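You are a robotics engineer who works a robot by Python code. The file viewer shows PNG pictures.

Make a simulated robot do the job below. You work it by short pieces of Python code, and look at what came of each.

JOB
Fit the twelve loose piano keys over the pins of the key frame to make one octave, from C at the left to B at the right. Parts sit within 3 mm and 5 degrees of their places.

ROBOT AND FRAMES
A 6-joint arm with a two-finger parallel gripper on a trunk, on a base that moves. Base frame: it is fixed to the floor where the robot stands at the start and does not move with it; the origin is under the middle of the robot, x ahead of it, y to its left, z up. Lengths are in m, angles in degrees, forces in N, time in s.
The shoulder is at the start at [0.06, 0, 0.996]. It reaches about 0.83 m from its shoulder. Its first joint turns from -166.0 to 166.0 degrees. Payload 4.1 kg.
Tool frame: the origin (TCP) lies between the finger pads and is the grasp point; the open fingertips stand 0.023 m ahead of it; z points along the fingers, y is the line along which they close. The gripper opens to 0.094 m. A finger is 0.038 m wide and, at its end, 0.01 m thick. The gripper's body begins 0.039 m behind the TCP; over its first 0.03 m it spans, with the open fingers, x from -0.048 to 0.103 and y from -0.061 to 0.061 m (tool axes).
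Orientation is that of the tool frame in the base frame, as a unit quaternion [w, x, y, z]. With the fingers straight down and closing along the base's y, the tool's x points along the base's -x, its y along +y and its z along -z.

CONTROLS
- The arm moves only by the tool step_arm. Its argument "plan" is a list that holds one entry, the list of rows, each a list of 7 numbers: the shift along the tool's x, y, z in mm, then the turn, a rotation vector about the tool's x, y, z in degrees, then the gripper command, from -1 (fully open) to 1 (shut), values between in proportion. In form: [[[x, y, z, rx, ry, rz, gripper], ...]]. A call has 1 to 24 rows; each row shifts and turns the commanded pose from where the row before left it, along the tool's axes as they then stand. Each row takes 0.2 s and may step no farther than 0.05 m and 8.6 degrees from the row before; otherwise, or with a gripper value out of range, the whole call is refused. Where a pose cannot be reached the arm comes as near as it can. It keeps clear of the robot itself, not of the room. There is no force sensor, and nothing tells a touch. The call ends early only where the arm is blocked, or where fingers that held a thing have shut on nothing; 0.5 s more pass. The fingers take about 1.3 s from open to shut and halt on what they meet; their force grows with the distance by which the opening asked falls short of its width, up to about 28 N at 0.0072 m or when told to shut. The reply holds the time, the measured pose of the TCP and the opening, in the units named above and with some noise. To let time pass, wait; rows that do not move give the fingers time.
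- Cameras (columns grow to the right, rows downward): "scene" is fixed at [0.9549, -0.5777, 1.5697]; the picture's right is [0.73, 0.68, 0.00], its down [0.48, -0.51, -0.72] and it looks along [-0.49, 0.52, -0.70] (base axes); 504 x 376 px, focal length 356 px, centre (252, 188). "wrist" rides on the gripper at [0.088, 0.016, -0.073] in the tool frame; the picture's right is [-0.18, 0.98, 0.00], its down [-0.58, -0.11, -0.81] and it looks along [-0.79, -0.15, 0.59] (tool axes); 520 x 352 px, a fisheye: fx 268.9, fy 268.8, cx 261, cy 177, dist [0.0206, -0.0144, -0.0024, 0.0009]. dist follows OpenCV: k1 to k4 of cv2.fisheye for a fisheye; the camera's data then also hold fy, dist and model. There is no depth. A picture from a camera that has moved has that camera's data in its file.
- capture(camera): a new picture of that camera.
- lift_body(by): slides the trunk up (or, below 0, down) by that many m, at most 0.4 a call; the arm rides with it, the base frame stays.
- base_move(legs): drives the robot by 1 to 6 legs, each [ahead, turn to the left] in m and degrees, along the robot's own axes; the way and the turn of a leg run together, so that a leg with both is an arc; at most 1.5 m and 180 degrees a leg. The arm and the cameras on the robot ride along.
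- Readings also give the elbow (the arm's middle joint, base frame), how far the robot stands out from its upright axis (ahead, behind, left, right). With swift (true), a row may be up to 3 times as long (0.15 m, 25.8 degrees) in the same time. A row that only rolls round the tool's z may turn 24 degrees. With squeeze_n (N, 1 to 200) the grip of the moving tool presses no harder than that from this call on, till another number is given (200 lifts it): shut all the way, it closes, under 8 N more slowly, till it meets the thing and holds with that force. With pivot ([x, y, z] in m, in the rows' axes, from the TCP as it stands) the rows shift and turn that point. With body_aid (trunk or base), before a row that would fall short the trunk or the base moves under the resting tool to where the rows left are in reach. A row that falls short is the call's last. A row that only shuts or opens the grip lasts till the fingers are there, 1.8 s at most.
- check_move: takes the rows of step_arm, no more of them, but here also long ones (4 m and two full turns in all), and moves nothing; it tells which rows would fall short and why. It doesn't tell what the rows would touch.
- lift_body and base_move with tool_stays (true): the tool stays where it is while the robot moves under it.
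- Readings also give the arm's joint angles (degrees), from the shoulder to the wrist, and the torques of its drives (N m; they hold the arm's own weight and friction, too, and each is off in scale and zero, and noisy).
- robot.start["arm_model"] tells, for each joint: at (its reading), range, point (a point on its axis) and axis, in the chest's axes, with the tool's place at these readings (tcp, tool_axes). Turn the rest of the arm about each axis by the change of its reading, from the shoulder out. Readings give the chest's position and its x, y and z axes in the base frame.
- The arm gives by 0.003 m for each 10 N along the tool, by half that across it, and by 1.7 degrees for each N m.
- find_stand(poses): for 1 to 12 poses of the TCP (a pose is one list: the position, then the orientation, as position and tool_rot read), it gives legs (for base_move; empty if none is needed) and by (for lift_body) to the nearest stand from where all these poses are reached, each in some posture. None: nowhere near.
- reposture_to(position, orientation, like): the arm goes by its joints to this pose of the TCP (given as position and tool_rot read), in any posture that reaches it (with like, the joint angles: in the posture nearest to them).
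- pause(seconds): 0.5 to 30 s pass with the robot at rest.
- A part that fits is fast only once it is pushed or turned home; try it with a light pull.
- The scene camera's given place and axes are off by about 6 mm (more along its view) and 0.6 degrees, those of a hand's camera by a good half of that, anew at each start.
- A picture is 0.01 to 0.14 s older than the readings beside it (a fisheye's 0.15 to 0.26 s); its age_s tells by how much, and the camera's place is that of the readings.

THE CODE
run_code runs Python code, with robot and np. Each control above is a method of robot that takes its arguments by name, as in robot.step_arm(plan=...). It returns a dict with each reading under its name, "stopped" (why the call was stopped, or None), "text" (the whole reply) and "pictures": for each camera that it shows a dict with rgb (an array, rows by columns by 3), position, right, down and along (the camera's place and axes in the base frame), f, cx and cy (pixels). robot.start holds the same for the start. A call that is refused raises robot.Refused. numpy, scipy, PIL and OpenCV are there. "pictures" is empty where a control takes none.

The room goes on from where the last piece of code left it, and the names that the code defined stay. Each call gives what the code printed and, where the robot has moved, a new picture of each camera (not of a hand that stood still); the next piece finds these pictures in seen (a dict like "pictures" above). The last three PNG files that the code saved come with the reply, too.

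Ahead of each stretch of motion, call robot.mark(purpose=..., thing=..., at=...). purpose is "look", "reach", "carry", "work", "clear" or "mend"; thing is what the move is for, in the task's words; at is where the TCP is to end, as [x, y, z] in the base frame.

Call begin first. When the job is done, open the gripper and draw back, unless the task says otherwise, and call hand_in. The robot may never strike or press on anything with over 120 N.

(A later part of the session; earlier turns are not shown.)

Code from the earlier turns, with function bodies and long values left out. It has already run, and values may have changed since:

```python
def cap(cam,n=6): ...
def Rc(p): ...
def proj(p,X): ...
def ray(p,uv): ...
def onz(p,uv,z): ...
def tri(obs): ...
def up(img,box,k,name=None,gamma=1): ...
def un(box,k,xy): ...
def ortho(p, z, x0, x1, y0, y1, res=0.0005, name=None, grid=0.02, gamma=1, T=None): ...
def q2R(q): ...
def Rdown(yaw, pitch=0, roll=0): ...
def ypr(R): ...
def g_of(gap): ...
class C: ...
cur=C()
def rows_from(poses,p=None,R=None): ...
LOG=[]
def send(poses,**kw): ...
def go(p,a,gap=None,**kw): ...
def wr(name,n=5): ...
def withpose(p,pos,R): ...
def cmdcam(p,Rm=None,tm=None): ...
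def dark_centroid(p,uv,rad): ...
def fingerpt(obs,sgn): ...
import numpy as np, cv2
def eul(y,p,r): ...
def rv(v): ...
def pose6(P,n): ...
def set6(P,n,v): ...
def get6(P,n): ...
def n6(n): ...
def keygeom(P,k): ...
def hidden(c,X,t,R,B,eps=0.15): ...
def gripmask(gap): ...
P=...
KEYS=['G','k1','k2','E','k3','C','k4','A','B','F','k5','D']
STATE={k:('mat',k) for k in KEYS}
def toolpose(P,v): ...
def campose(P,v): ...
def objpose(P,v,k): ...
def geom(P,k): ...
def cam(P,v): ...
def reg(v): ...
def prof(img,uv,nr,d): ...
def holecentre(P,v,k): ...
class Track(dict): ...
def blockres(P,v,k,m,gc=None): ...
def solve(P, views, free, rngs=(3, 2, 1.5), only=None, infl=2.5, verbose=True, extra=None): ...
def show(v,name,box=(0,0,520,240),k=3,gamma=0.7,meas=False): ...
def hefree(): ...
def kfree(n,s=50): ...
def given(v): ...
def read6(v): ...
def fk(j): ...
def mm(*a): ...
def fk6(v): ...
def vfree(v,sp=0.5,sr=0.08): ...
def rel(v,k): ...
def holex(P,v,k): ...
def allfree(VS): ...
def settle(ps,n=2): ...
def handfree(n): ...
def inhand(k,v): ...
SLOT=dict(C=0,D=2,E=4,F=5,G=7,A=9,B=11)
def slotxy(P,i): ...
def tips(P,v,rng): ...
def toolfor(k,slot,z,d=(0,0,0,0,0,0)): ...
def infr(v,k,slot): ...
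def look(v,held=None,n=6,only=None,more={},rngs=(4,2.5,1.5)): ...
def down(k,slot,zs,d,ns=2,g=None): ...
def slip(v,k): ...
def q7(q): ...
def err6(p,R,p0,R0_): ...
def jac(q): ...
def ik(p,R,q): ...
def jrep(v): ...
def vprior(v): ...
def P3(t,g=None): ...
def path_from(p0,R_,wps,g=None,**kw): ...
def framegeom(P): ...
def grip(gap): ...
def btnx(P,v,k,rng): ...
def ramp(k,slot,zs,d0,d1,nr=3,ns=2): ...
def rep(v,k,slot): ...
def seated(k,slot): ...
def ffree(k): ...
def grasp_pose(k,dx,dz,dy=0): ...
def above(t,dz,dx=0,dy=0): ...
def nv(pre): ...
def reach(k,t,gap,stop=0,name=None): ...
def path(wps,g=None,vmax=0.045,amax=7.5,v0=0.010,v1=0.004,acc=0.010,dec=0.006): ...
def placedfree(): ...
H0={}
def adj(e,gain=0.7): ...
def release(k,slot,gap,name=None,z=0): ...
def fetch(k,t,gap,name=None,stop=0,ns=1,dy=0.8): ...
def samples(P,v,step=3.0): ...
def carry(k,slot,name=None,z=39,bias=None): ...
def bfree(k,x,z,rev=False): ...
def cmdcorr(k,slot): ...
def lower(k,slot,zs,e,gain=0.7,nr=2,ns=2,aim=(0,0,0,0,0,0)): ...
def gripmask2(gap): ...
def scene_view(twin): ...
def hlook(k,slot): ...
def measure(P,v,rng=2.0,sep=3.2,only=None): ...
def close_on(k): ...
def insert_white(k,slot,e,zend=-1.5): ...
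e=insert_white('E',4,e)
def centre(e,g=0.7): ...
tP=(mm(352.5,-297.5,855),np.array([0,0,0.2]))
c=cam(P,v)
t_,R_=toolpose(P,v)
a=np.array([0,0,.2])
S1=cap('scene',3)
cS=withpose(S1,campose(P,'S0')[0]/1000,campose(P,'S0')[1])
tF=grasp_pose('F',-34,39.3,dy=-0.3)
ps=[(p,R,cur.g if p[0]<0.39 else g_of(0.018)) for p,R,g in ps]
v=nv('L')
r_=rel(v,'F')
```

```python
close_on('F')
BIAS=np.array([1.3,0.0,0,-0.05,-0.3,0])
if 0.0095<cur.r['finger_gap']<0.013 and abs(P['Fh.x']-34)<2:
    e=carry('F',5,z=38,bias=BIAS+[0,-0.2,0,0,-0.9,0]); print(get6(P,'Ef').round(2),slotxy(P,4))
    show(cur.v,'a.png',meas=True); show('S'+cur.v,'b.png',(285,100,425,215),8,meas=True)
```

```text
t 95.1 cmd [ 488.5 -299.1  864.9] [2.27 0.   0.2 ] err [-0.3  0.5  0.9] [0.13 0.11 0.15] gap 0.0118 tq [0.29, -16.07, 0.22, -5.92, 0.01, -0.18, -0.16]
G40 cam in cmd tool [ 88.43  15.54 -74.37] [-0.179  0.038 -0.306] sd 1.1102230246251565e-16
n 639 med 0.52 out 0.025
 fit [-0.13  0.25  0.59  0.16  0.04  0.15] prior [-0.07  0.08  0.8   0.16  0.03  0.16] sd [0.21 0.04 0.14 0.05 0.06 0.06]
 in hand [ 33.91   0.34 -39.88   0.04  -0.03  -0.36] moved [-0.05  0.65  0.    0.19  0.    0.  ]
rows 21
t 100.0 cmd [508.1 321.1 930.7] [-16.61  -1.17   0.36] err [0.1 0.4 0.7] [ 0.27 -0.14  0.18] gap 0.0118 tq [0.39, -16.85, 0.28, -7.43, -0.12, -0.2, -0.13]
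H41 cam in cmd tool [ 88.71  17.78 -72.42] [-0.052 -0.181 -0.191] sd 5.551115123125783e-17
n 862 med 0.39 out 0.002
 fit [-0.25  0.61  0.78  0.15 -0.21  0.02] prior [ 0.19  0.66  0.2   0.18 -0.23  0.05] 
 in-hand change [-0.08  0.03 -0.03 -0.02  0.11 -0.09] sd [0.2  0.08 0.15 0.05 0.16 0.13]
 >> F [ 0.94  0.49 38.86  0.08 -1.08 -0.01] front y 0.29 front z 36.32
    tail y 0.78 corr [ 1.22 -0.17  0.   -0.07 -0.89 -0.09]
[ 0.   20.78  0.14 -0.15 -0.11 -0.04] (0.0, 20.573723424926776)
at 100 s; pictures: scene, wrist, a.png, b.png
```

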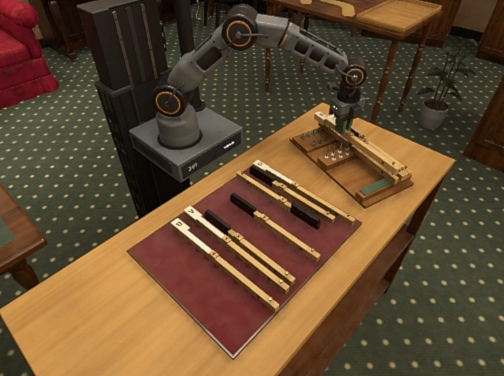

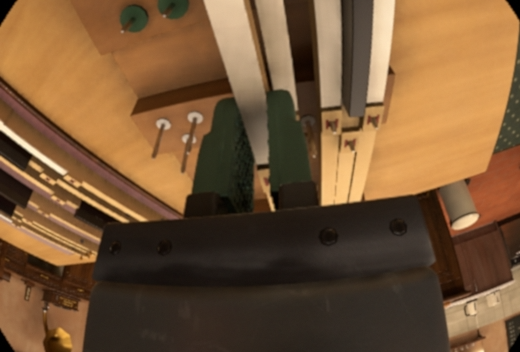

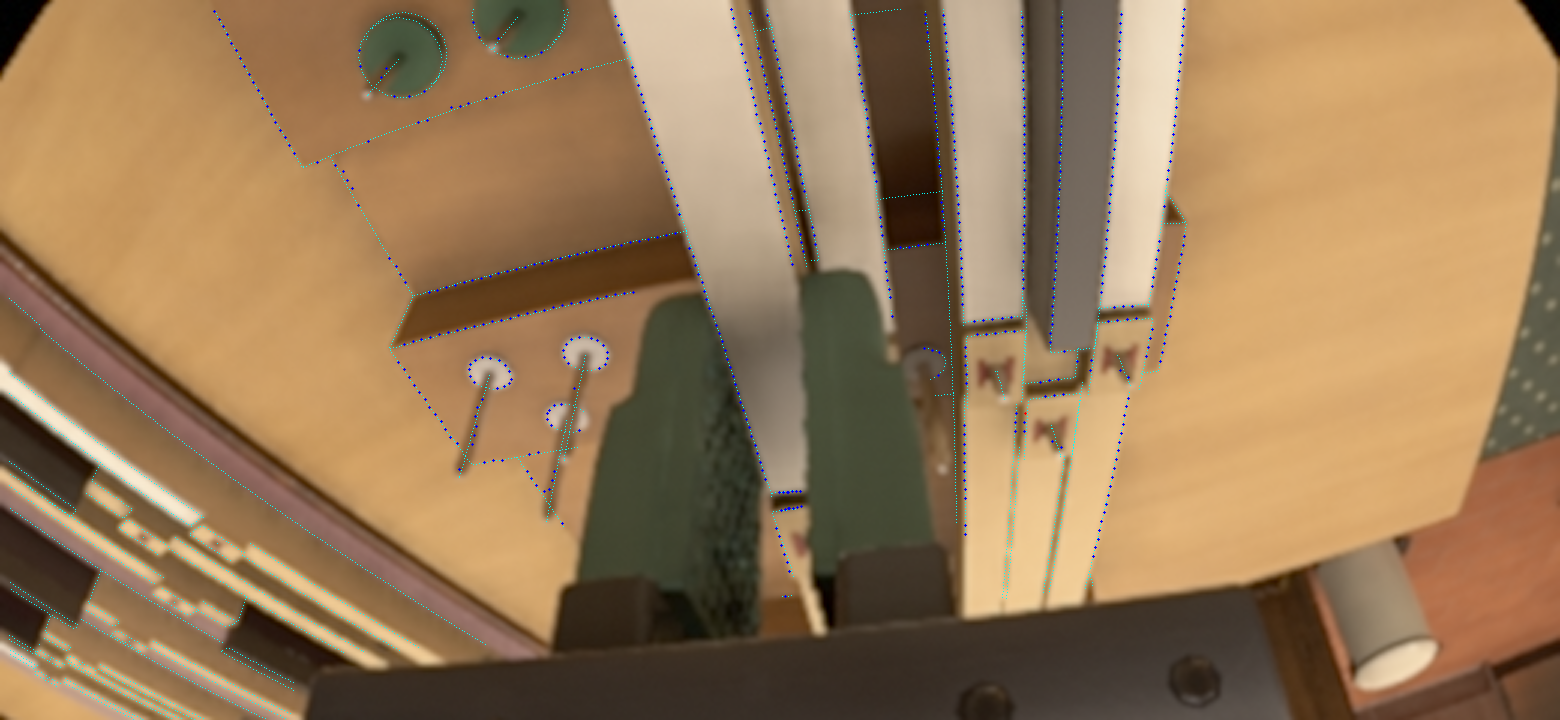

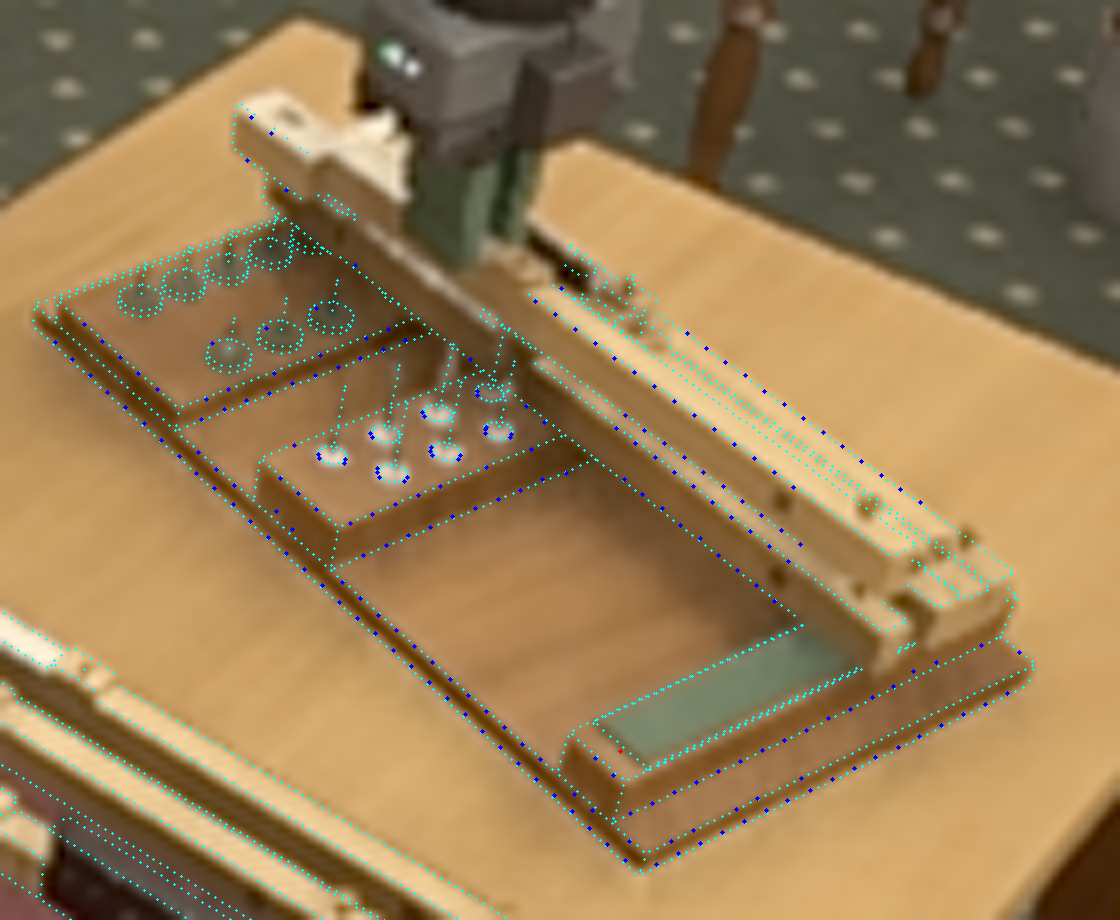

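```python
aimF=(0.25,-0.15,0,-0.08,-1.1,0)
lower('F',5,[37,36,34.5,32,29.5,27.5],e,gain=0.7,aim=aimF); e=hlook('F',5); print(get6(P,'Ef').round(2))
```

```text
t 101.7 cmd [507.5 320.9 920.2] [-16.72  -1.18   0.36] err [-0.5  1.1  1.5] [ 0.39 -0.13  0.17] gap 0.0118 tq [0.32, -16.63, 0.14, -6.98, -0.12, -0.06, -0.12]
H42 cam in cmd tool [ 88.67  16.29 -72.43] [-0.068 -0.229 -0.335] sd 5.551115123125783e-17
n 894 med 0.39 out 0.008
 fit [-0.79  0.55  0.55  0.27 -0.21 -0.03] prior [-0.05  0.45  0.44  0.3  -0.25  0.05] 
 in-hand change [-0.09  0.03 -0.01 -0.02  0.08 -0.1 ] sd [0.2  0.08 0.15 0.05 0.17 0.13]
 >> F [-0.04 -0.13 28.2   0.1  -1.14 -0.05] front y -0.35 front z 25.51
    tail y 0.21 corr [ 0.73 -0.62  0.   -0.18 -0.94 -0.09]
[ 0.   20.76  0.03 -0.23 -0.12 -0.03]
at 102 s; pictures: scene, wrist
```

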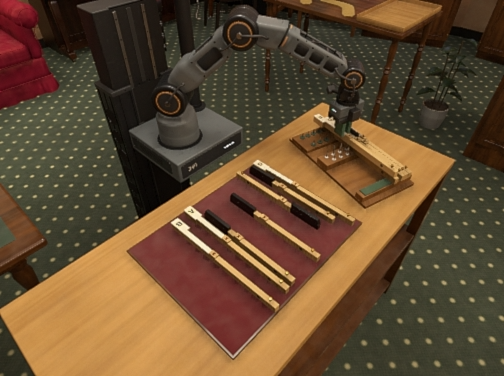

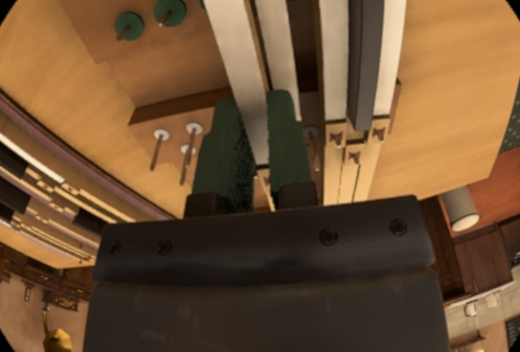

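```python
lower('F',5,[26,23.5,21,18,15,12.5,10,8,7],e,gain=0.6,aim=(0.1,-0.15,0,-0.08,-1.1,0)); e=hlook('F',5); print(get6(P,'Ef').round(2))
```

```text
t 104.0 cmd [507.6 320.9 899.7] [-16.82  -1.16   0.38] err [-0.4  0.8  0.6] [-0.09 -0.06  0.03] gap 0.0118 tq [0.09, -17.3, 0.51, -6.84, -0.11, -0.24, -0.05]
H43 cam in cmd tool [ 88.76  17.28 -72.48] [ 0.017 -0.065 -0.041] sd 0.0
n 903 med 0.4 out 0.006
 fit [-0.72  0.87  0.12 -0.08 -0.05 -0.1 ] prior [-0.11  0.54  0.14 -0.08 -0.1  -0.02] 
 in-hand change [ 0.08  0.02 -0.08  0.03 -0.07  0.02] sd [0.2  0.09 0.15 0.05 0.17 0.14]
 >> F [ 0.1  -0.12  7.1  -0.32 -1.13 -0.04] front y 0.64 front z 4.43
    tail y -1.24 corr [ 0.99 -0.64  0.   -0.24 -1.05  0.04]
[ 0.   20.75  0.03 -0.14 -0.12 -0.03]
at 104 s; pictures: scene, wrist
```

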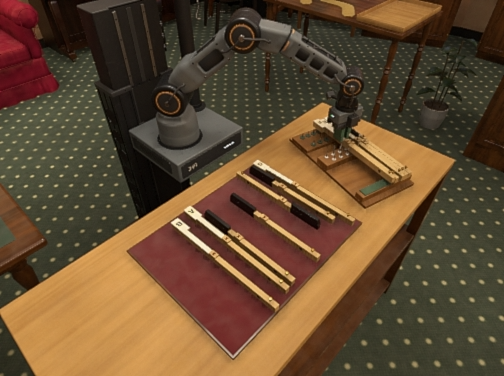

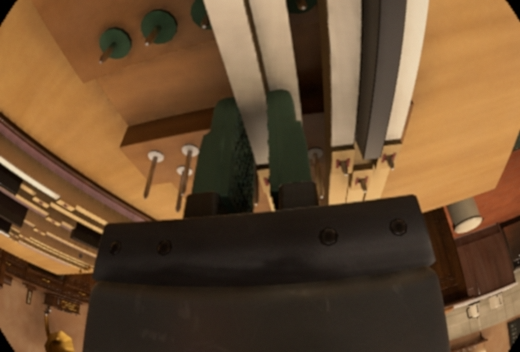

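```python
cur.corr[3]+=0.15
release('F',5,17.5,z=7.0); send([(cur.p,cur.R,cur.g)])
def check(k,slot):
    v=nv('K'); wr(v,6); reg(v); set6(P,v,vprior(v)); only=['fr']+[q for q in KEYS if STATE[q][0]=='frame']
    solve(P,[v],vfree(v,1,.15),rngs=(4,2.5),only=only,verbose=False); sv=scene_view(v)
    solve(P,[v,sv],{**vfree(v,1,.15),**placedfree(),**ffree(k)},rngs=(3,2,1.5),only=only); cur.v=v
    show(v,'a.png',meas=True); show(sv,'b.png',(285,100,425,215),8); return rep(v,k,slot)
e=check('F',5)
```

```text
t 105.1 cmd [507.6 320.8 899.8] [-16.67  -1.16   0.38] err [-0.9 -0.6  0.6] [-0.12 -0.06  0.03] gap 0.0176 tq [0.14, -16.79, 0.24, -6.19, -0.17, -0.16, -0.08]
t 105.4 cmd [507.6 320.8 899.8] [-16.67  -1.16   0.38] err [-0.9 -0.6  0.6] [-0.24 -0.06  0.03] gap 0.0176 tq [0.35, -16.09, 0.48, -6.8, -0.13, -0.1, -0.09]
K44 cam in cmd tool [ 88.3   16.89 -72.41] [ 0.036 -0.039  0.154] sd 5.551115123125783e-17
n 881 med 0.38 out 0.003
 >> F [ 0.43 -0.24  0.14 -0.16 -0.11  0.15] front y 0.15 front z -0.11
at 105 s; pictures: scene, wrist, a.png, b.png
```

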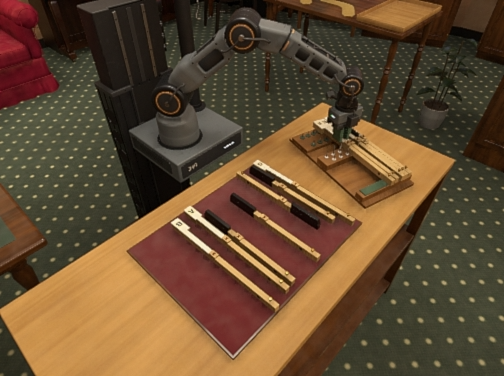

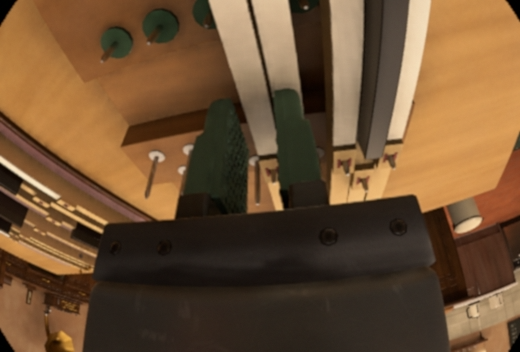

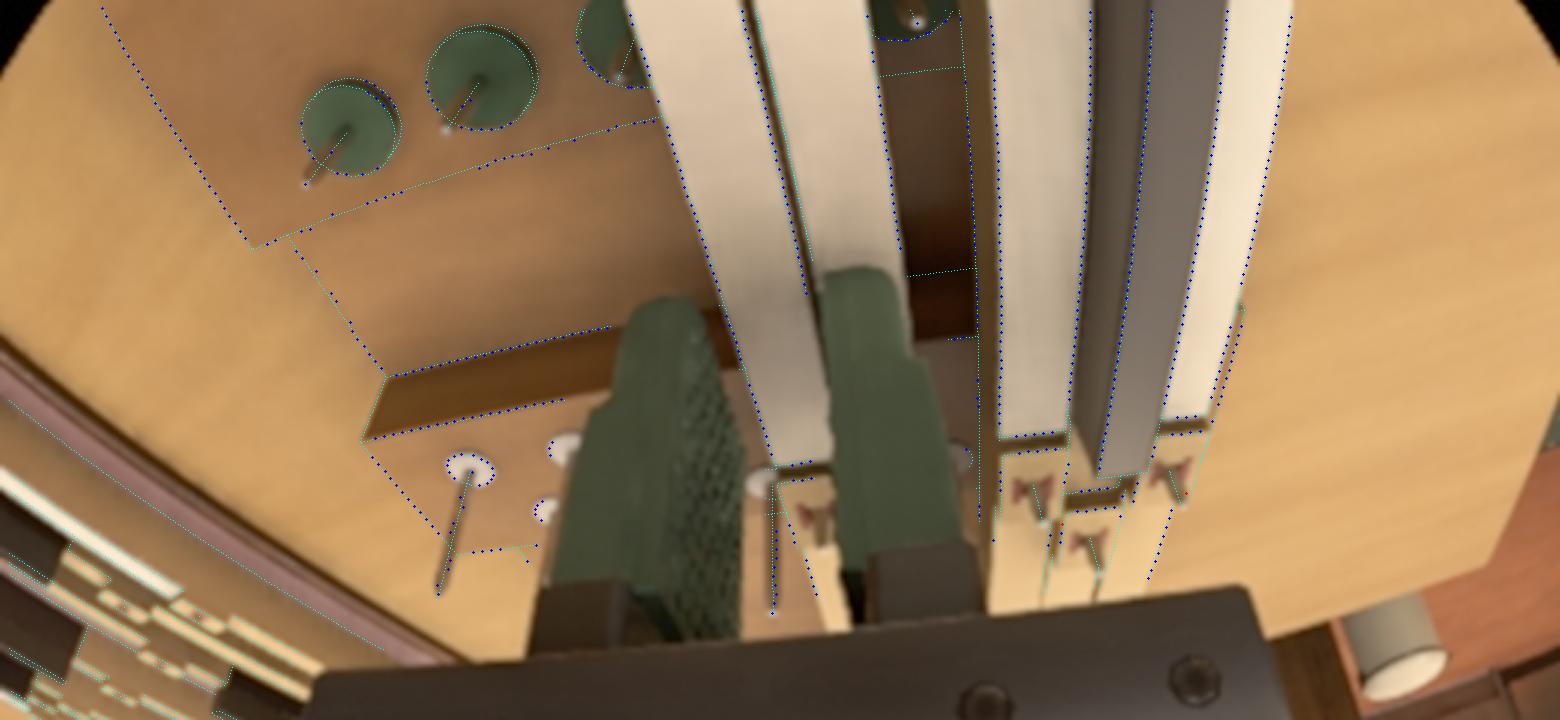

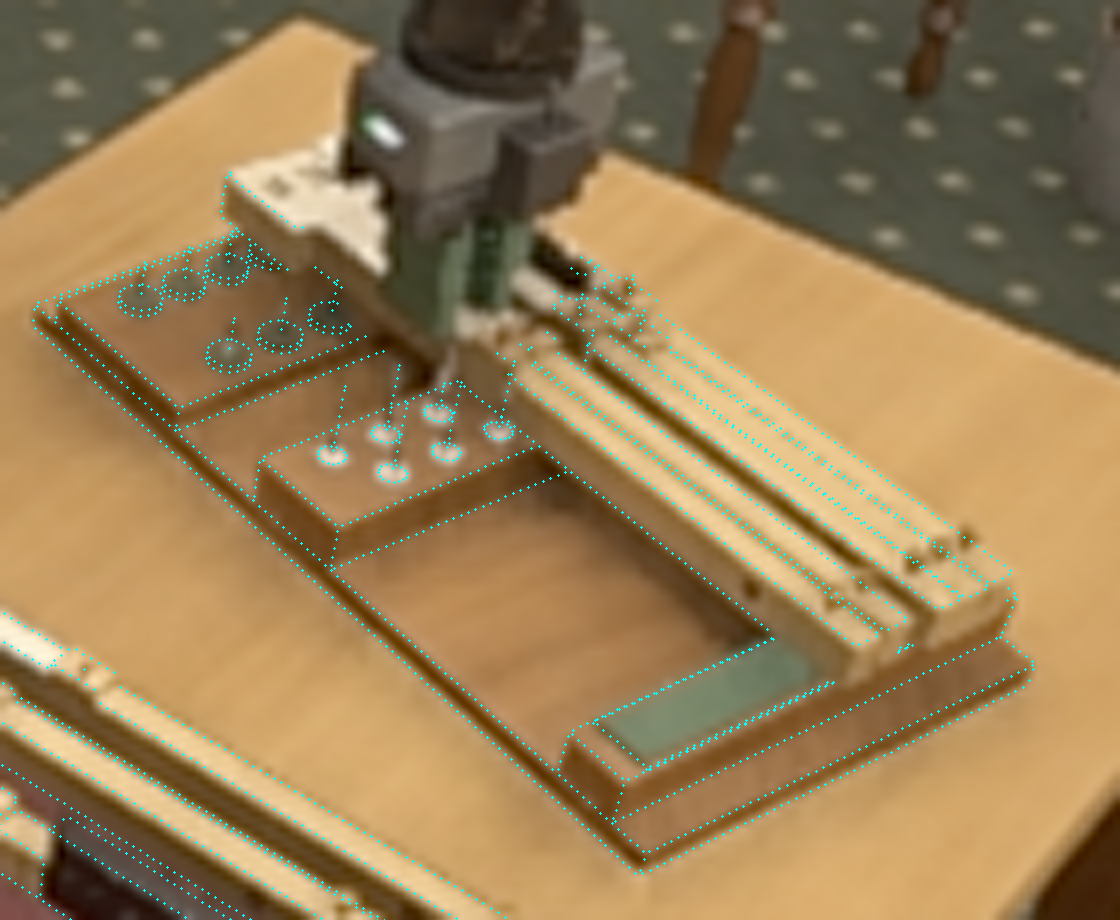

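```python
def get_black(k,slot,name,bias):
    P['wk']=9.4
    fetch(k,grasp_pose(k,-61,47.8),18,name,dy=0.5); close_on(k)
    h=get6(P,k+'h')
    assert 0.009<cur.r['finger_gap']<0.012 and abs(h[0]-61)<2 and 46<-h[2]<49.5, h
    P['wk']=9.9; H0[k]=np.array([h[0]-0.2,0.27,h[2]-0.2,-0.03,0.6,-0.5]); set6(P,k+'h',H0[k])
    e=carry(k,slot,name,z=38.5,bias=bias); show(cur.v,'b.png',(120,0,380,210),5,gamma=.6,meas=True)
    for q in KEYS:
        if STATE[q][0]=='frame' and q in SLOT and abs(SLOT[q]-slot)==1:
            g=infr(cur.v,q,SLOT[q]); print('   neighbour',q,g.round(2),'tail',round(g[1]+np.radians(g[3])*200,2))
    return e
e=get_black('k4',3,'black key for D sharp',[1.0,-0.2,0,-0.05,-0.8,0])
```

```text
rows 19
t 109.7 cmd [ 478.1 -186.9  873.4] [-0.4  0.   0.2] err [-1.1  1.3 -0.1] [0.17 0.12 0.14] gap 0.0179 tq [0.56, -13.09, 0.26, -5.9, -0.08, 0.03, -0.16]
t 110.7 cmd [ 478.1 -186.9  873.4] [-0.4  0.   0.2] err [-1.1  1.3 -0.1] [0.05 0.12 0.14] gap 0.0104 tq [0.12, -13.68, 0.17, -5.62, -0.05, -0.09, -0.14]
G45 cam in cmd tool [ 90.62  16.49 -73.27] [-0.215  0.012 -0.094] sd 0.0
n 681 med 0.51 out 0.0
 fit [-1.13  0.61 -0.32  0.01 -0.04  0.13] prior [-1.22  0.52  0.16  0.01  0.02  0.18] sd [0.07 0.04 0.03 0.02 0.03 0.02]
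 in hand [ 61.82   0.52 -47.52  -0.     0.03  -0.33] moved [-0.28  1.62  0.    0.01  0.    0.  ]
rows 19
t 115.0 cmd [508.8 349.4 938.2] [-16.54  -1.4    0.5 ] err [-1.4  1.2 -0.2] [ 0.21 -0.04 -0.06] gap 0.0104 tq [0.37, -17.63, 0.47, -6.83, -0.14, -0.22, -0.12]
H46 cam in cmd tool [ 89.66  16.37 -73.75] [-0.042  0.09  -0.241] sd 5.551115123125783e-17
n 849 med 0.4 out 0.031
 fit [-1.92  1.13  0.2   0.14  0.08 -0.07] prior [-0.76  0.58  0.24  0.17 -0.02 -0.02] 
 in-hand change [-0.03  0.02  0.23 -0.01 -0.11 -0.06] sd [0.18 0.04 0.2  0.02 0.14 0.06]
 >> k4 [-1.25  0.44 38.86  0.09 -0.85 -0.15] front y 0.28 front z 37.3
    tail y 0.71 corr [ 0.96 -0.18  0.   -0.06 -0.91 -0.06]
   neighbour E [ 0.01  0.34  0.14 -0.06 -0.14 -0.04] tail 0.13
   neighbour D [ 1.31 -0.26 -0.24 -0.08 -0.24 -0.34] tail -0.56
at 115 s; pictures: scene, wrist, a.png, b.png
```

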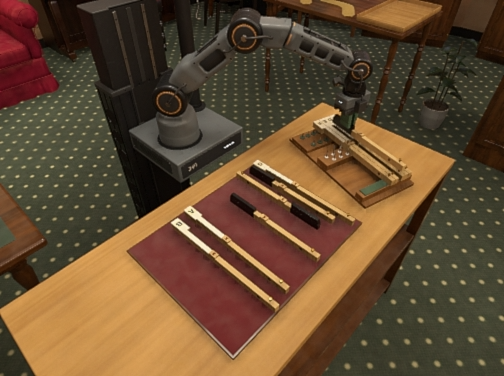

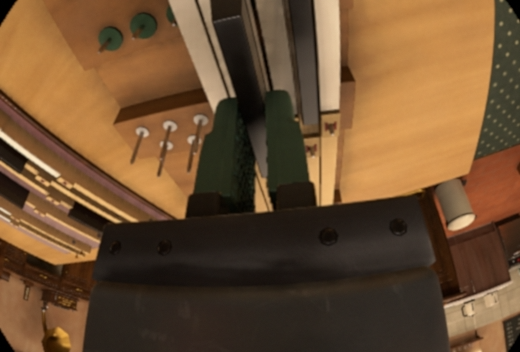

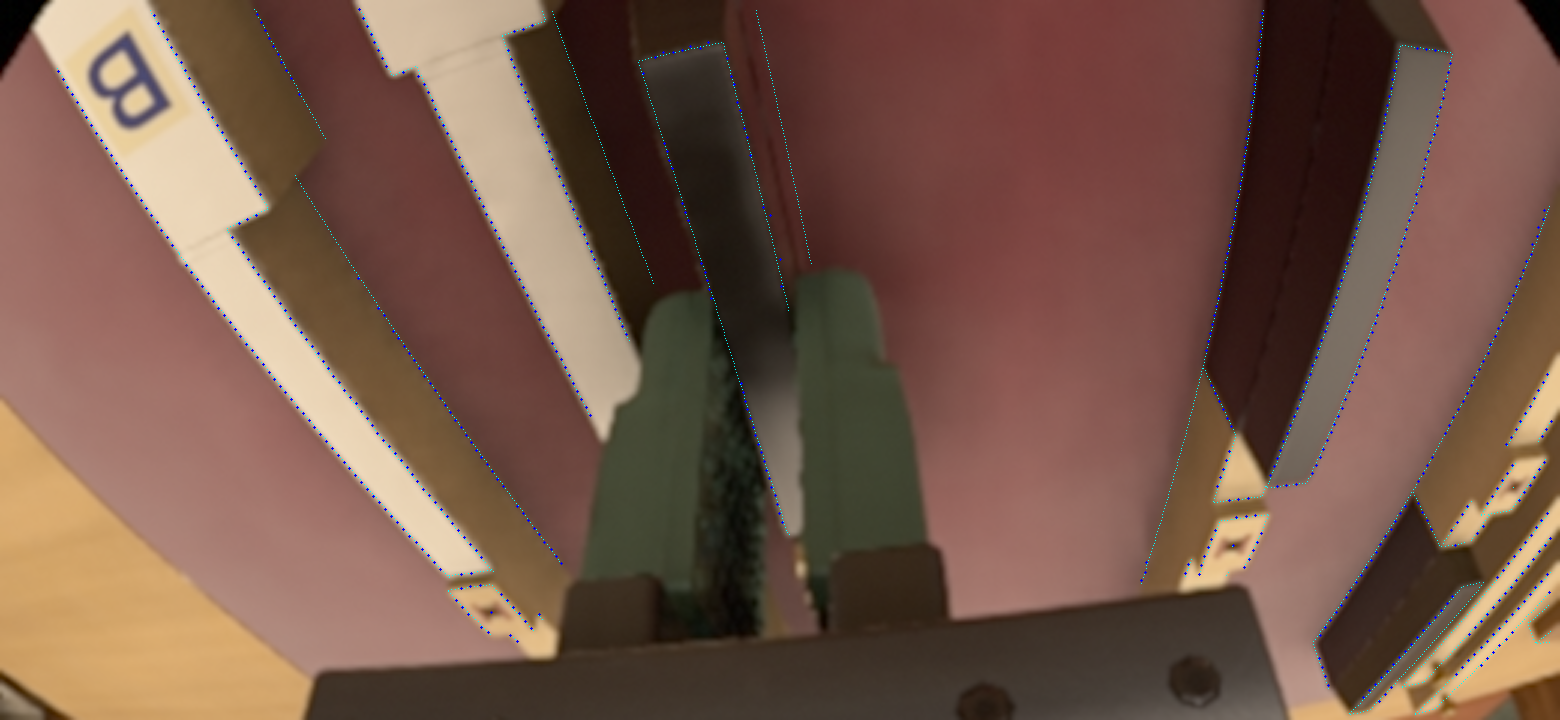

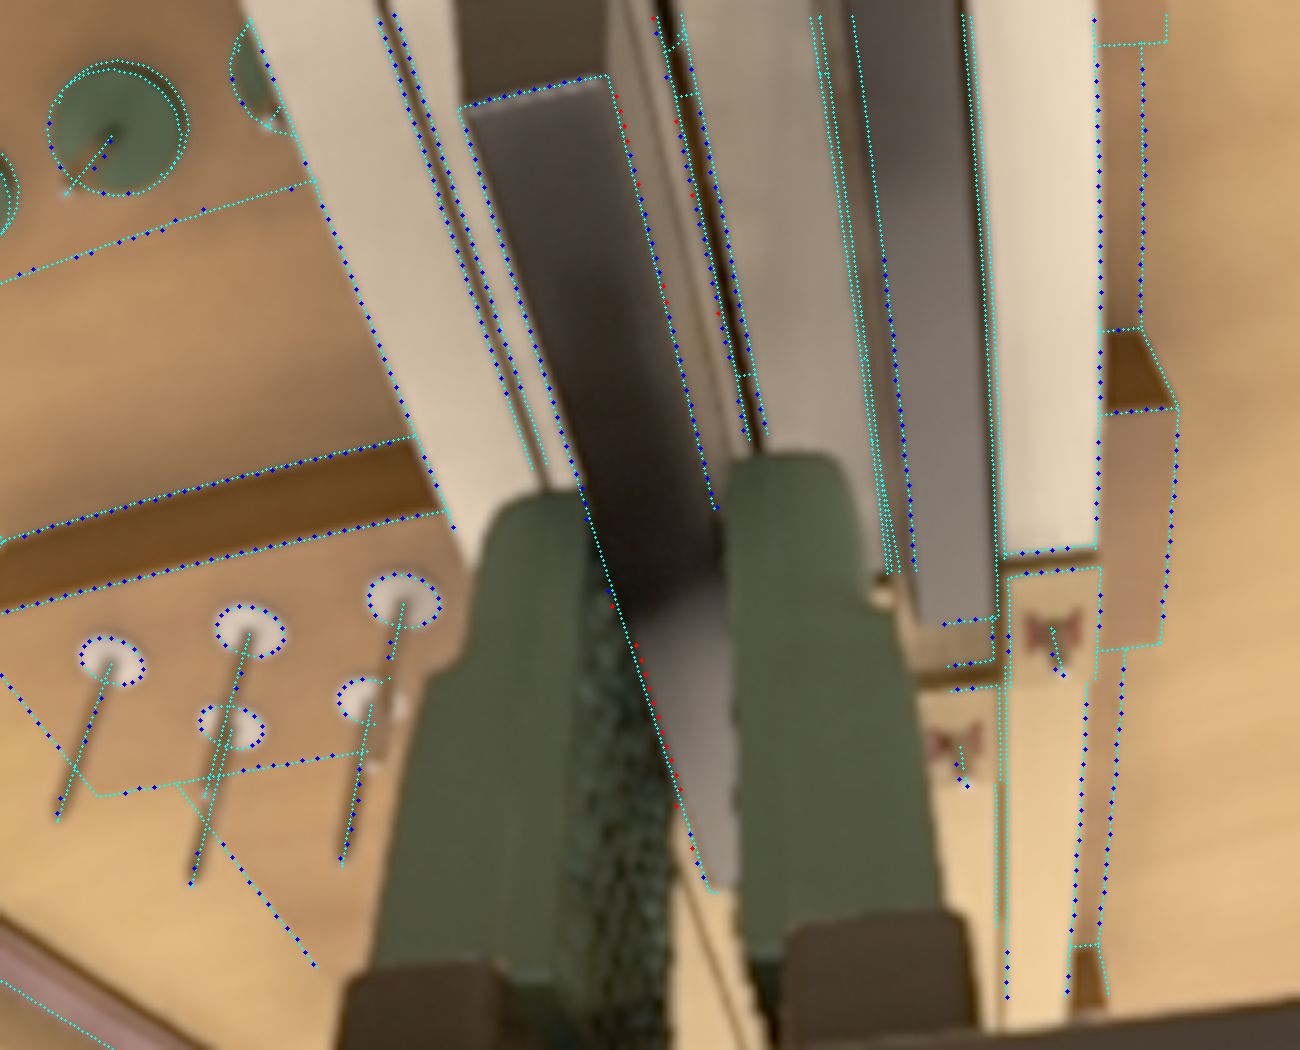

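```python
def black1(k,slot,e,ya=0.0,dead=0.15):
    aim=np.array([0.1,0,0,ya,-0.9,0]); 
    if abs(e[3]-ya)<dead: aim[3]=e[3]
    if abs(e[4]+0.9)<0.3: aim[4]=e[4]
    aim[5]=e[5] if abs(e[5])<.3 else 0
    lower(k,slot,[37.5,36.5,35,32.5,29.5,27.5],e,gain=0.7,aim=aim); return hlook(k,slot)
def black2(k,slot,e):
    aim=np.array([0.1,0,0,e[3],e[4],e[5]])
    c1=adj(np.array(e)-aim,0.4); c2=c1+[0,0,0,0,-0.6*e[4],0]; c0=cur.corr
    zs=[26,24,22,20,17.5,14.5,11.5,8.5,5.5,2.5,0.2,-1]
    ps=[P3(toolfor(k,slot,z,c0+(c1-c0)*min(1,(i+1)/2)+(c2-c1)*np.clip((12-z)/11,0,1))) for i,z in enumerate(zs)]
    send(settle(ps,2)); return hlook(k,slot)
e=black1('k4',3,e,ya=-0.05)
```

```text
t 116.7 cmd [509.6 348.8 927. ] [-16.54  -1.4    0.5 ] err [-1.4  3.   0.8] [ 0.21 -0.04 -0.06] gap 0.0104 tq [0.65, -18.01, 0.38, -7.38, -0.16, -0.15, -0.09]
H47 cam in cmd tool [ 88.13  17.41 -72.93] [ 0.065  0.137 -0.217] sd 1.1102230246251565e-16
n 804 med 0.41 out 0.024
 fit [-1.35  1.91 -0.31  0.13  0.11 -0.12] prior [-0.21  1.49  0.25  0.15  0.02 -0.06] 
 in-hand change [-0.04  0.05  0.26 -0.01 -0.12 -0.05] sd [0.18 0.04 0.22 0.02 0.15 0.06]
 >> k4 [ 0.01  1.   27.15  0.07 -0.85 -0.2 ] front y 0.88 front z 25.6
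    tail y 1.21 corr [ 1.9  -0.46  0.   -0.06 -0.92 -0.05]
at 117 s; pictures: scene, wrist
```

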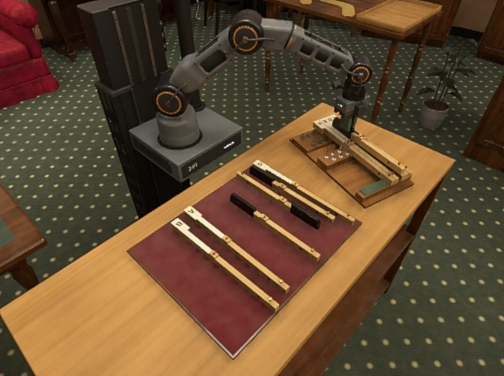

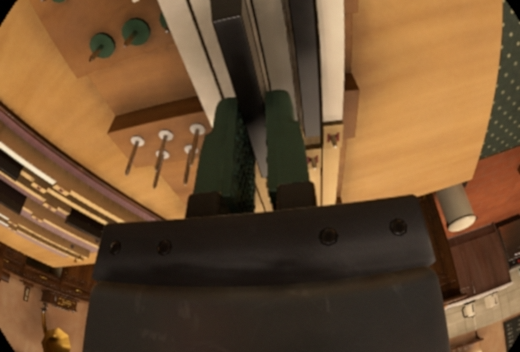

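```python
lower('k4',3,[27.2,26.8],e,gain=0.85,aim=(0.1,0,0,e[3],e[4],e[5])); e=hlook('k4',3)
ty=e[1]+np.radians(e[3])*179; fy=e[1]-np.radians(e[3])*127
if abs(e[1])<0.6 and -1.0<ty<0.65 and -0.5<fy<0.9: e=black2('k4',3,e)
```

```text
t 117.6 cmd [509.4 348.  926.3] [-16.54  -1.4    0.5 ] err [-0.9  3.4  1.7] [ 0.21  0.19 -0.09] gap 0.0104 tq [0.81, -16.85, 0.6, -7.08, -0.3, 0.03, 0.0]
H48 cam in cmd tool [ 88.85  17.03 -74.08] [-0.025  0.122 -0.45 ] sd 1.1102230246251565e-16
n 846 med 0.4 out 0.034
 fit [-1.3   1.77  0.31  0.25  0.11 -0.02] prior [-0.29  1.84  0.96  0.27  0.11 -0.01] 
 in-hand change [-0.03  0.02  0.26 -0.01 -0.12 -0.06] sd [0.18 0.04 0.22 0.02 0.15 0.06]
 >> k4 [ 0.16  0.22 27.    0.19 -0.83 -0.11] front y -0.13 front z 25.49
    tail y 0.82 corr [ 1.99 -1.34  0.   -0.06 -0.92 -0.06]
at 118 s; pictures: scene, wrist
```

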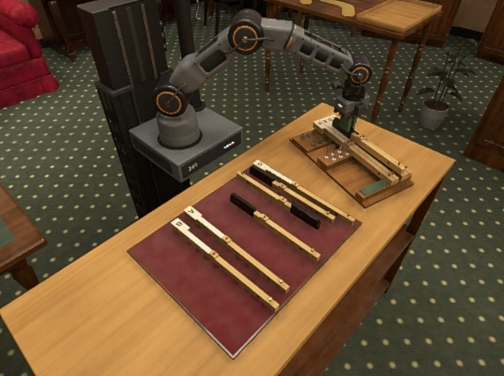

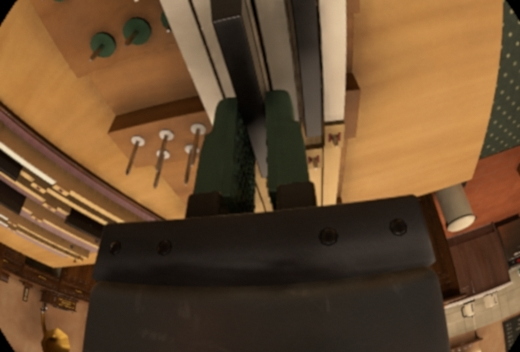

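```python
def black2(k,slot,e,dyaw=0):
    aim=np.array([0.1,0,0,e[3]-dyaw/0.4,e[4],e[5]])
    lower(k,slot,[26,24.5,22.5,20,17,14.5],e,gain=0.4,aim=aim,ns=1); e=hlook(k,slot)
    if e[2]<16 and e[4]>-1.6:
        lower(k,slot,[12.5,9.5,6.5,3.5,0.8,-1],e,gain=0.5,nr=6,aim=(0.0,0,0,e[3],0,e[5])); e=hlook(k,slot)
    else: print('HALTED')
    return e
e=black2('k4',3,e,dyaw=-0.1)
```

```text
t 119.4 cmd [509.3 347.8 914. ] [-16.44  -1.4    0.5 ] err [-1.2  1.8  0.9] [0.22 0.1  0.15] gap 0.0104 tq [1.9, -17.11, 0.28, -6.39, -0.38, 0.18, 0.02]
H49 cam in cmd tool [ 89.24  15.8  -71.5 ] [-0.191  0.107 -0.357] sd 1.1102230246251565e-16
n 809 med 0.41 out 0.021
 fit [-1.31  1.85 -0.28  0.11  0.09 -0.02] prior [-0.59  0.63 -0.2   0.23  0.01  0.18] 
 in-hand change [-0.17  0.05  0.22 -0.01 -0.   -0.04] sd [0.19 0.04 0.23 0.02 0.16 0.06]
 >> k4 [-0.02  0.08 14.09  0.15 -0.72 -0.09] front y -0.2 front z 12.76
    tail y 0.56 corr [ 1.82 -1.4   0.    0.04 -0.8  -0.04]
t 121.1 cmd [509.6 347.7 898.9] [-16.44  -1.04   0.5 ] err [-1.5  4.1  1.7] [-0.01 -0.24  0.26] gap 0.0104 tq [1.73, -15.81, 0.42, -5.21, -0.68, 0.34, -0.16]
H50 cam in cmd tool [ 89.36  17.07 -73.58] [-0.327 -0.202 -0.105] sd 5.551115123125783e-17
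n 765 med 0.37 out 0.016
 fit [-1.56  1.91  1.18 -0.05 -0.28  0.15] prior [-0.52  2.13  0.89 -0.01 -0.34  0.21] 
 in-hand change [ 0.38  0.05 -0.25 -0.01 -0.33 -0.04] sd [0.28 0.05 0.27 0.02 0.23 0.06]
 >> k4 [ 0.55  0.07 -0.02 -0.02 -1.    0.18] front y 0.11 front z -1.86
    tail y 0.01 corr [ 2.4  -1.44  0.    0.04 -0.77 -0.04]
at 121 s; pictures: scene, wrist
```

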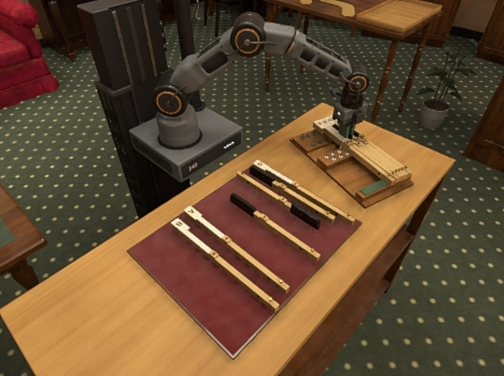

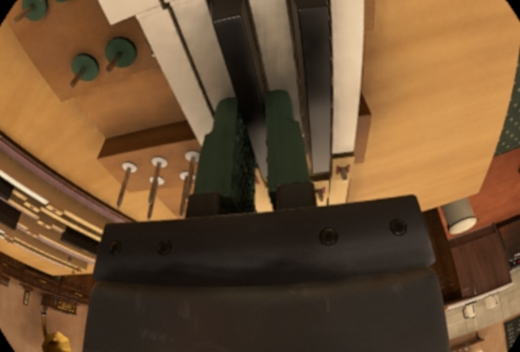

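```python
def black2(k,slot,e,dyaw=0,ya=0.4):
    aim=np.array([0.1,ya,0,e[3]+dyaw/0.4,e[4],e[5]])
    lower(k,slot,[26,24.5,22.5,20,17,14.5],e,gain=0.4,aim=aim,ns=1); e=hlook(k,slot)
    if e[2]<16 and e[4]>-1.6:
        lower(k,slot,[12.5,9.5,6.5,3.5,0.8,-1],e,gain=0.5,nr=6,aim=(0.0,ya,0,e[3],0,e[5])); e=hlook(k,slot)
    else: print('HALTED')
    return e
def placedfree():
    f={}
    for k,(wh,n) in STATE.items():
        if wh=='frame': f.update({n+'.x':(0.2+(P['xk'] if k[0]=='k' else 0),.4),n+'.y':(None,.4),n+'.z':(0.05,.2),n+'.yaw':(None,.2),n+'.pitch':(-.12,.06),n+'.roll':(0,.3)})
    return f
cur.corr[1]+=0.9; cur.corr[0]-=0.4
release('k4',3,17,'black key for D sharp')
def get_white(k,slot,bias):
    P['wk']=9.4
    fetch(k,grasp_pose(k,-32,35),19.5 if cur.r['finger_gap']<0.0164 else cur.r['finger_gap']*1000,dy=0.0); close_on(k)
    assert 0.0105<cur.r['finger_gap']<0.013 and abs(P[k+'h.x']-32)<2.5
    return carry(k,slot,z=38,bias=bias)
e=get_white('G',7,[1.0,0,0,-0.1,-0.2,0]); show(cur.v,'b.png',meas=True); print(infr(cur.v,'k4',3).round(2))
```

```text
t 122.1 cmd [509.5 348.7 900.4] [-16.44  -1.04   0.5 ] err [-1.8  1.4  0.3] [-0.01 -0.14  0.13] gap 0.0177 tq [0.2, -16.87, 0.23, -6.56, -0.15, -0.24, -0.12]
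rows 14
t 125.4 cmd [489.8  67.7 860.6] [-0.13  0.    0.2 ] err [-2.   2.8  2.3] [ 0.13  0.11 -0.09] gap 0.0177 tq [0.07, -12.83, 0.18, -4.92, -0.04, -0.11, -0.14]
t 126.4 cmd [489.8  67.7 860.6] [-0.13  0.    0.2 ] err [-2.1  2.8  2.1] [ 0.13  0.11 -0.09] gap 0.0118 tq [0.18, -13.03, 0.21, -5.62, -0.12, -0.12, -0.14]
G51 cam in cmd tool [ 88.12  17.13 -72.86] [ 0.02   0.123 -0.05 ] sd 1.1102230246251565e-16
n 788 med 0.71 out 0.015
 fit [-0.97  1.55  0.27 -0.06  0.06 -0.17] prior [-0.52  1.19  0.58  0.03  0.07 -0.05] sd [0.1  0.05 0.04 0.03 0.04 0.02]
 in hand [ 33.16   0.43 -35.23  -0.03  -0.06  -0.03] moved [ 0.15  1.66  0.   -0.1   0.    0.  ]
rows 12
t 129.4 cmd [501.5 294.8 926.7] [-16.58  -0.14   0.03] err [-1.2  2.5  0.4] [ 0.03 -0.1  -0.11] gap 0.0118 tq [0.65, -15.89, -0.04, -7.22, -0.04, -0.05, -0.17]
H52 cam in cmd tool [ 88.14  18.5  -71.13] [-0.035 -0.135  0.049] sd 1.1102230246251565e-16
n 876 med 0.44 out 0.005
 fit [-0.86  1.98  0.26  0.26 -0.08 -0.08] prior [ 0.01  1.66 -0.32 -0.07 -0.15 -0.08] 
 in-hand change [-0.06 -0.   -0.23 -0.03  0.36 -0.08] sd [0.2  0.08 0.14 0.05 0.15 0.13]
 >> G [-0.38  1.77 38.09  0.13  0.26 -0.14] front y 1.47 front z 38.71
    tail y 2.21 corr [ 0.94 -0.    0.   -0.13  0.36 -0.08]
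[ 0.47 -0.    0.06 -0.01 -0.12 -0.16]
at 129 s; pictures: scene, wrist, a.png, b.png
```

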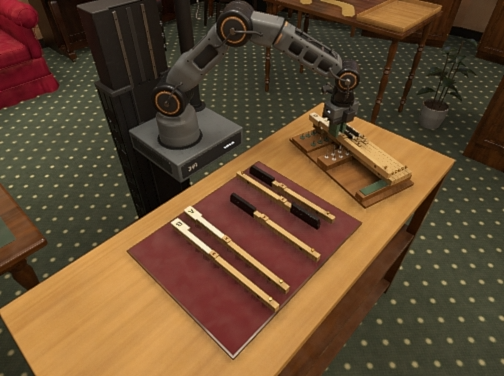

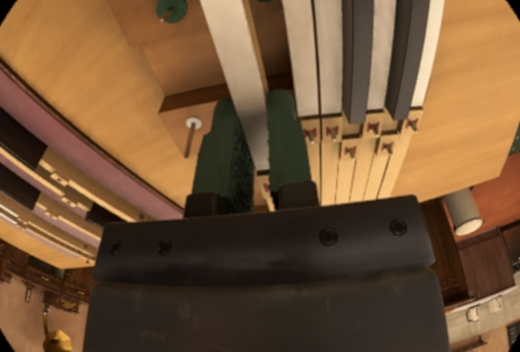

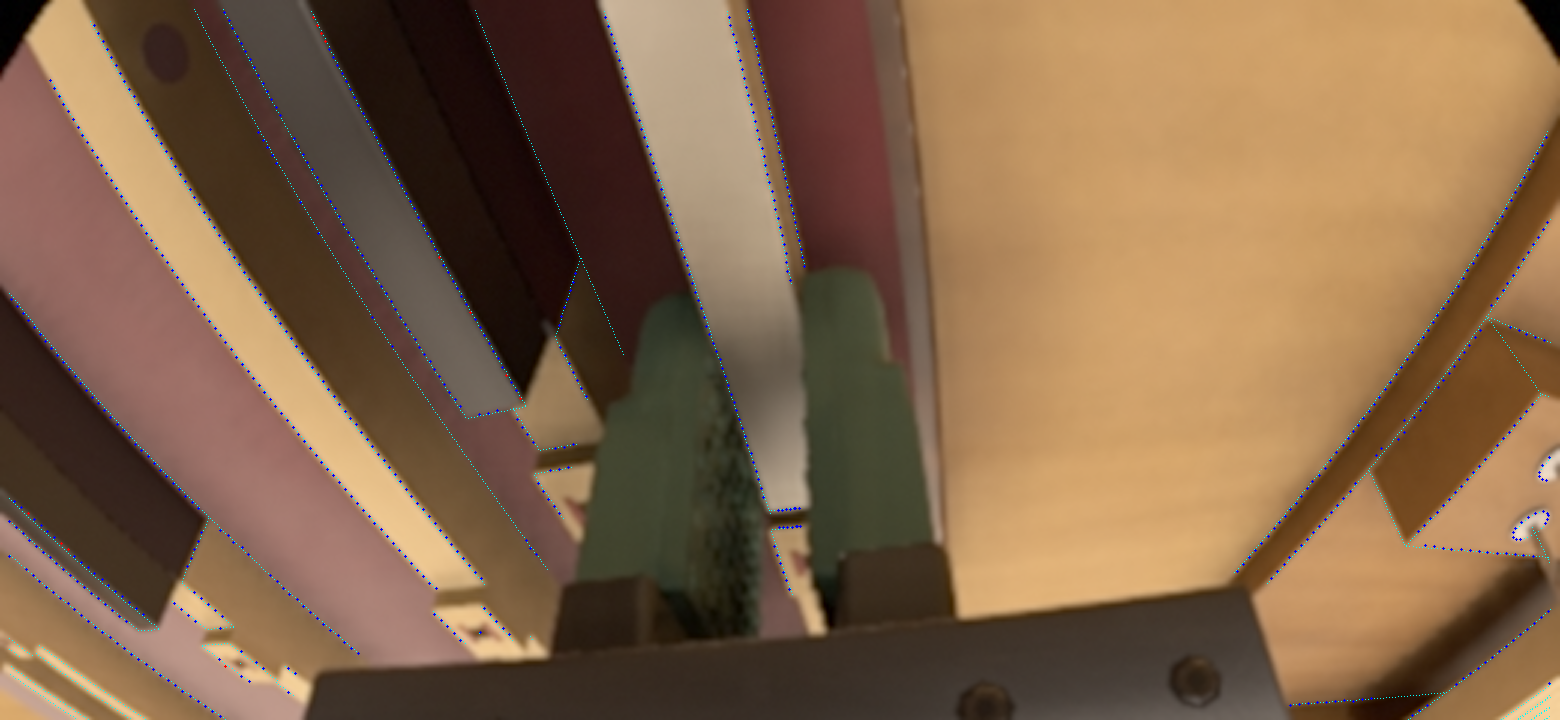

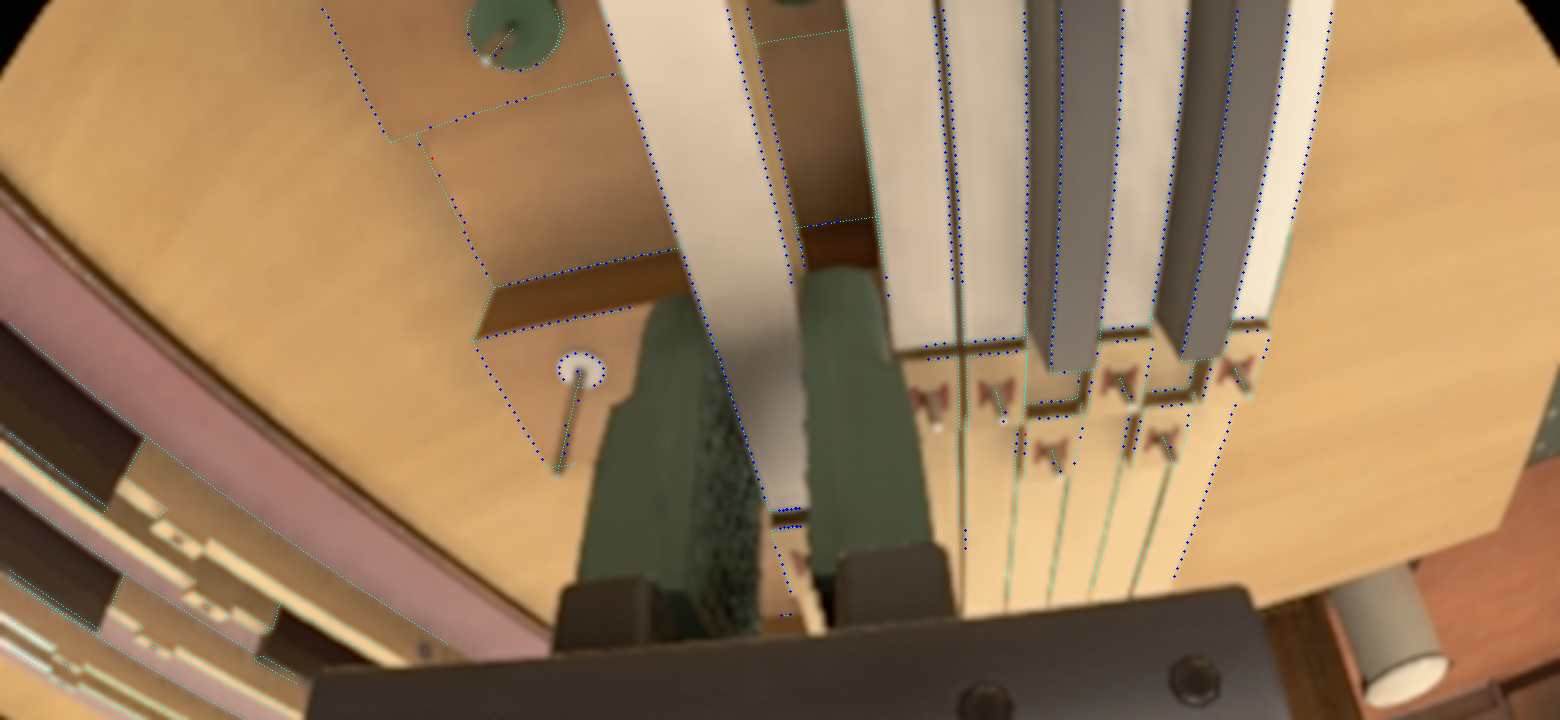

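```python
for vs in(['G51'],[cur.v],['S'+cur.v],['SH41'],['SH30']):
    Q=dict(P); f={'fr.x':(None,2),'fr.y':(None,2),'fr.yaw':(None,1)}
    if vs[0][0]!='S': f.update(vfree(vs[0],1,.1))
    if vs[0][0]=='G': f.update(kfree('Gg'))
    sd=solve(Q,vs,f,rngs=(2,1.5),only=['fr'] if vs[0][0]=='S' else None); print(vs,(get6(Q,'fr')-get6(P,'fr')).round(2),[float(round(sd[n],2)) for n in('fr.x','fr.y','fr.yaw')])
for l in LOG[::6]+LOG[-4:]: print(l[2]['time_s'],l[2]['chest position'],l[2]['chest axes'][0],l[2]['robot x, y, heading'])
print(fk6(cur.v).round(2))
```

```text
n 790 med 0.67 out 0.008
['G51'] [ 0.7   0.99  0.   -0.11  0.    0.  ] [0.41, 0.28, 0.17]
n 864 med 0.42 out 0.001
['H52'] [ 1.21 -0.04  0.   -0.3   0.    0.  ] [0.58, 0.4, 0.09]
n 152 med 0.28 out 0.007
['SH52'] [ 0.07 -0.1   0.   -0.08  0.    0.  ] [0.34, 0.42, 0.23]
n 166 med 0.32 out 0.006
['SH41'] [ 0.01 -0.01  0.   -0.06  0.    0.  ] [0.31, 0.41, 0.22]
n 185 med 0.33 out 0.005
['SH30'] [-0.07 -0.08  0.   -0.04  0.    0.  ] [0.27, 0.39, 0.21]
1.9 [0.0006, -0.0008, 0.9955] [1.0, 0.0, 0.0001] [0.0, 0.001, -0.1]
11.8 [0.0007, -0.0008, 0.9955] [1.0, 0.0, 0.0] [0.0, 0.001, -0.1]
22.7 [-0.0001, -0.0001, 0.9955] [1.0, 0.0, 0.0] [0.0, 0.001, -0.1]
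32.0 [-0.0002, -0.0002, 0.9955] [1.0, -0.0002, 0.0001] [0.0, 0.001, -0.1]
42.5 [0.0004, 0.0001, 0.9961] [1.0, 0.0, 0.0] [0.0, 0.001, -0.1]
57.9 [0.0004, 0.0001, 0.9961] [1.0, 0.0, -0.0001] [0.0, 0.001, -0.1]
68.7 [0.0004, 0.0003, 0.9961] [1.0, -0.0001, 0.0] [0.0, 0.001, -0.1]
81.6 [0.0004, 0.0003, 0.9961] [1.0, 0.0, 0.0] [0.0, 0.001, -0.1]
95.1 [0.0004, 0.0001, 0.9961] [1.0, 0.0, 0.0] [0.0, 0.001, -0.1]
109.7 [0.0004, 0.0001, 0.9961] [1.0, 0.0, 0.0] [0.0, 0.001, -0.1]
121.1 [0.0003, 0.0005, 0.9961] [1.0, 0.0002, 0.0001] [0.0, 0.001, -0.1]
122.1 [0.0004, 0.0002, 0.9961] [1.0, -0.0004, 0.0] [0.0, 0.001, -0.1]
125.4 [0.0004, 0.0002, 0.9961] [1.0, 0.0, 0.0] [0.0, 0.001, -0.1]
126.4 [0.0004, 0.0002, 0.9961] [1.0, 0.0, 0.0] [0.0, 0.001, -0.1]
129.4 [0.0004, 0.0003, 0.9961] [1.0, 0.0, -0.0001] [0.0, 0.001, -0.1]
[-0.74  3.23  0.5   0.03  0.02 -0.02]
at 129 s; pictures: none, as the robot has not moved
```

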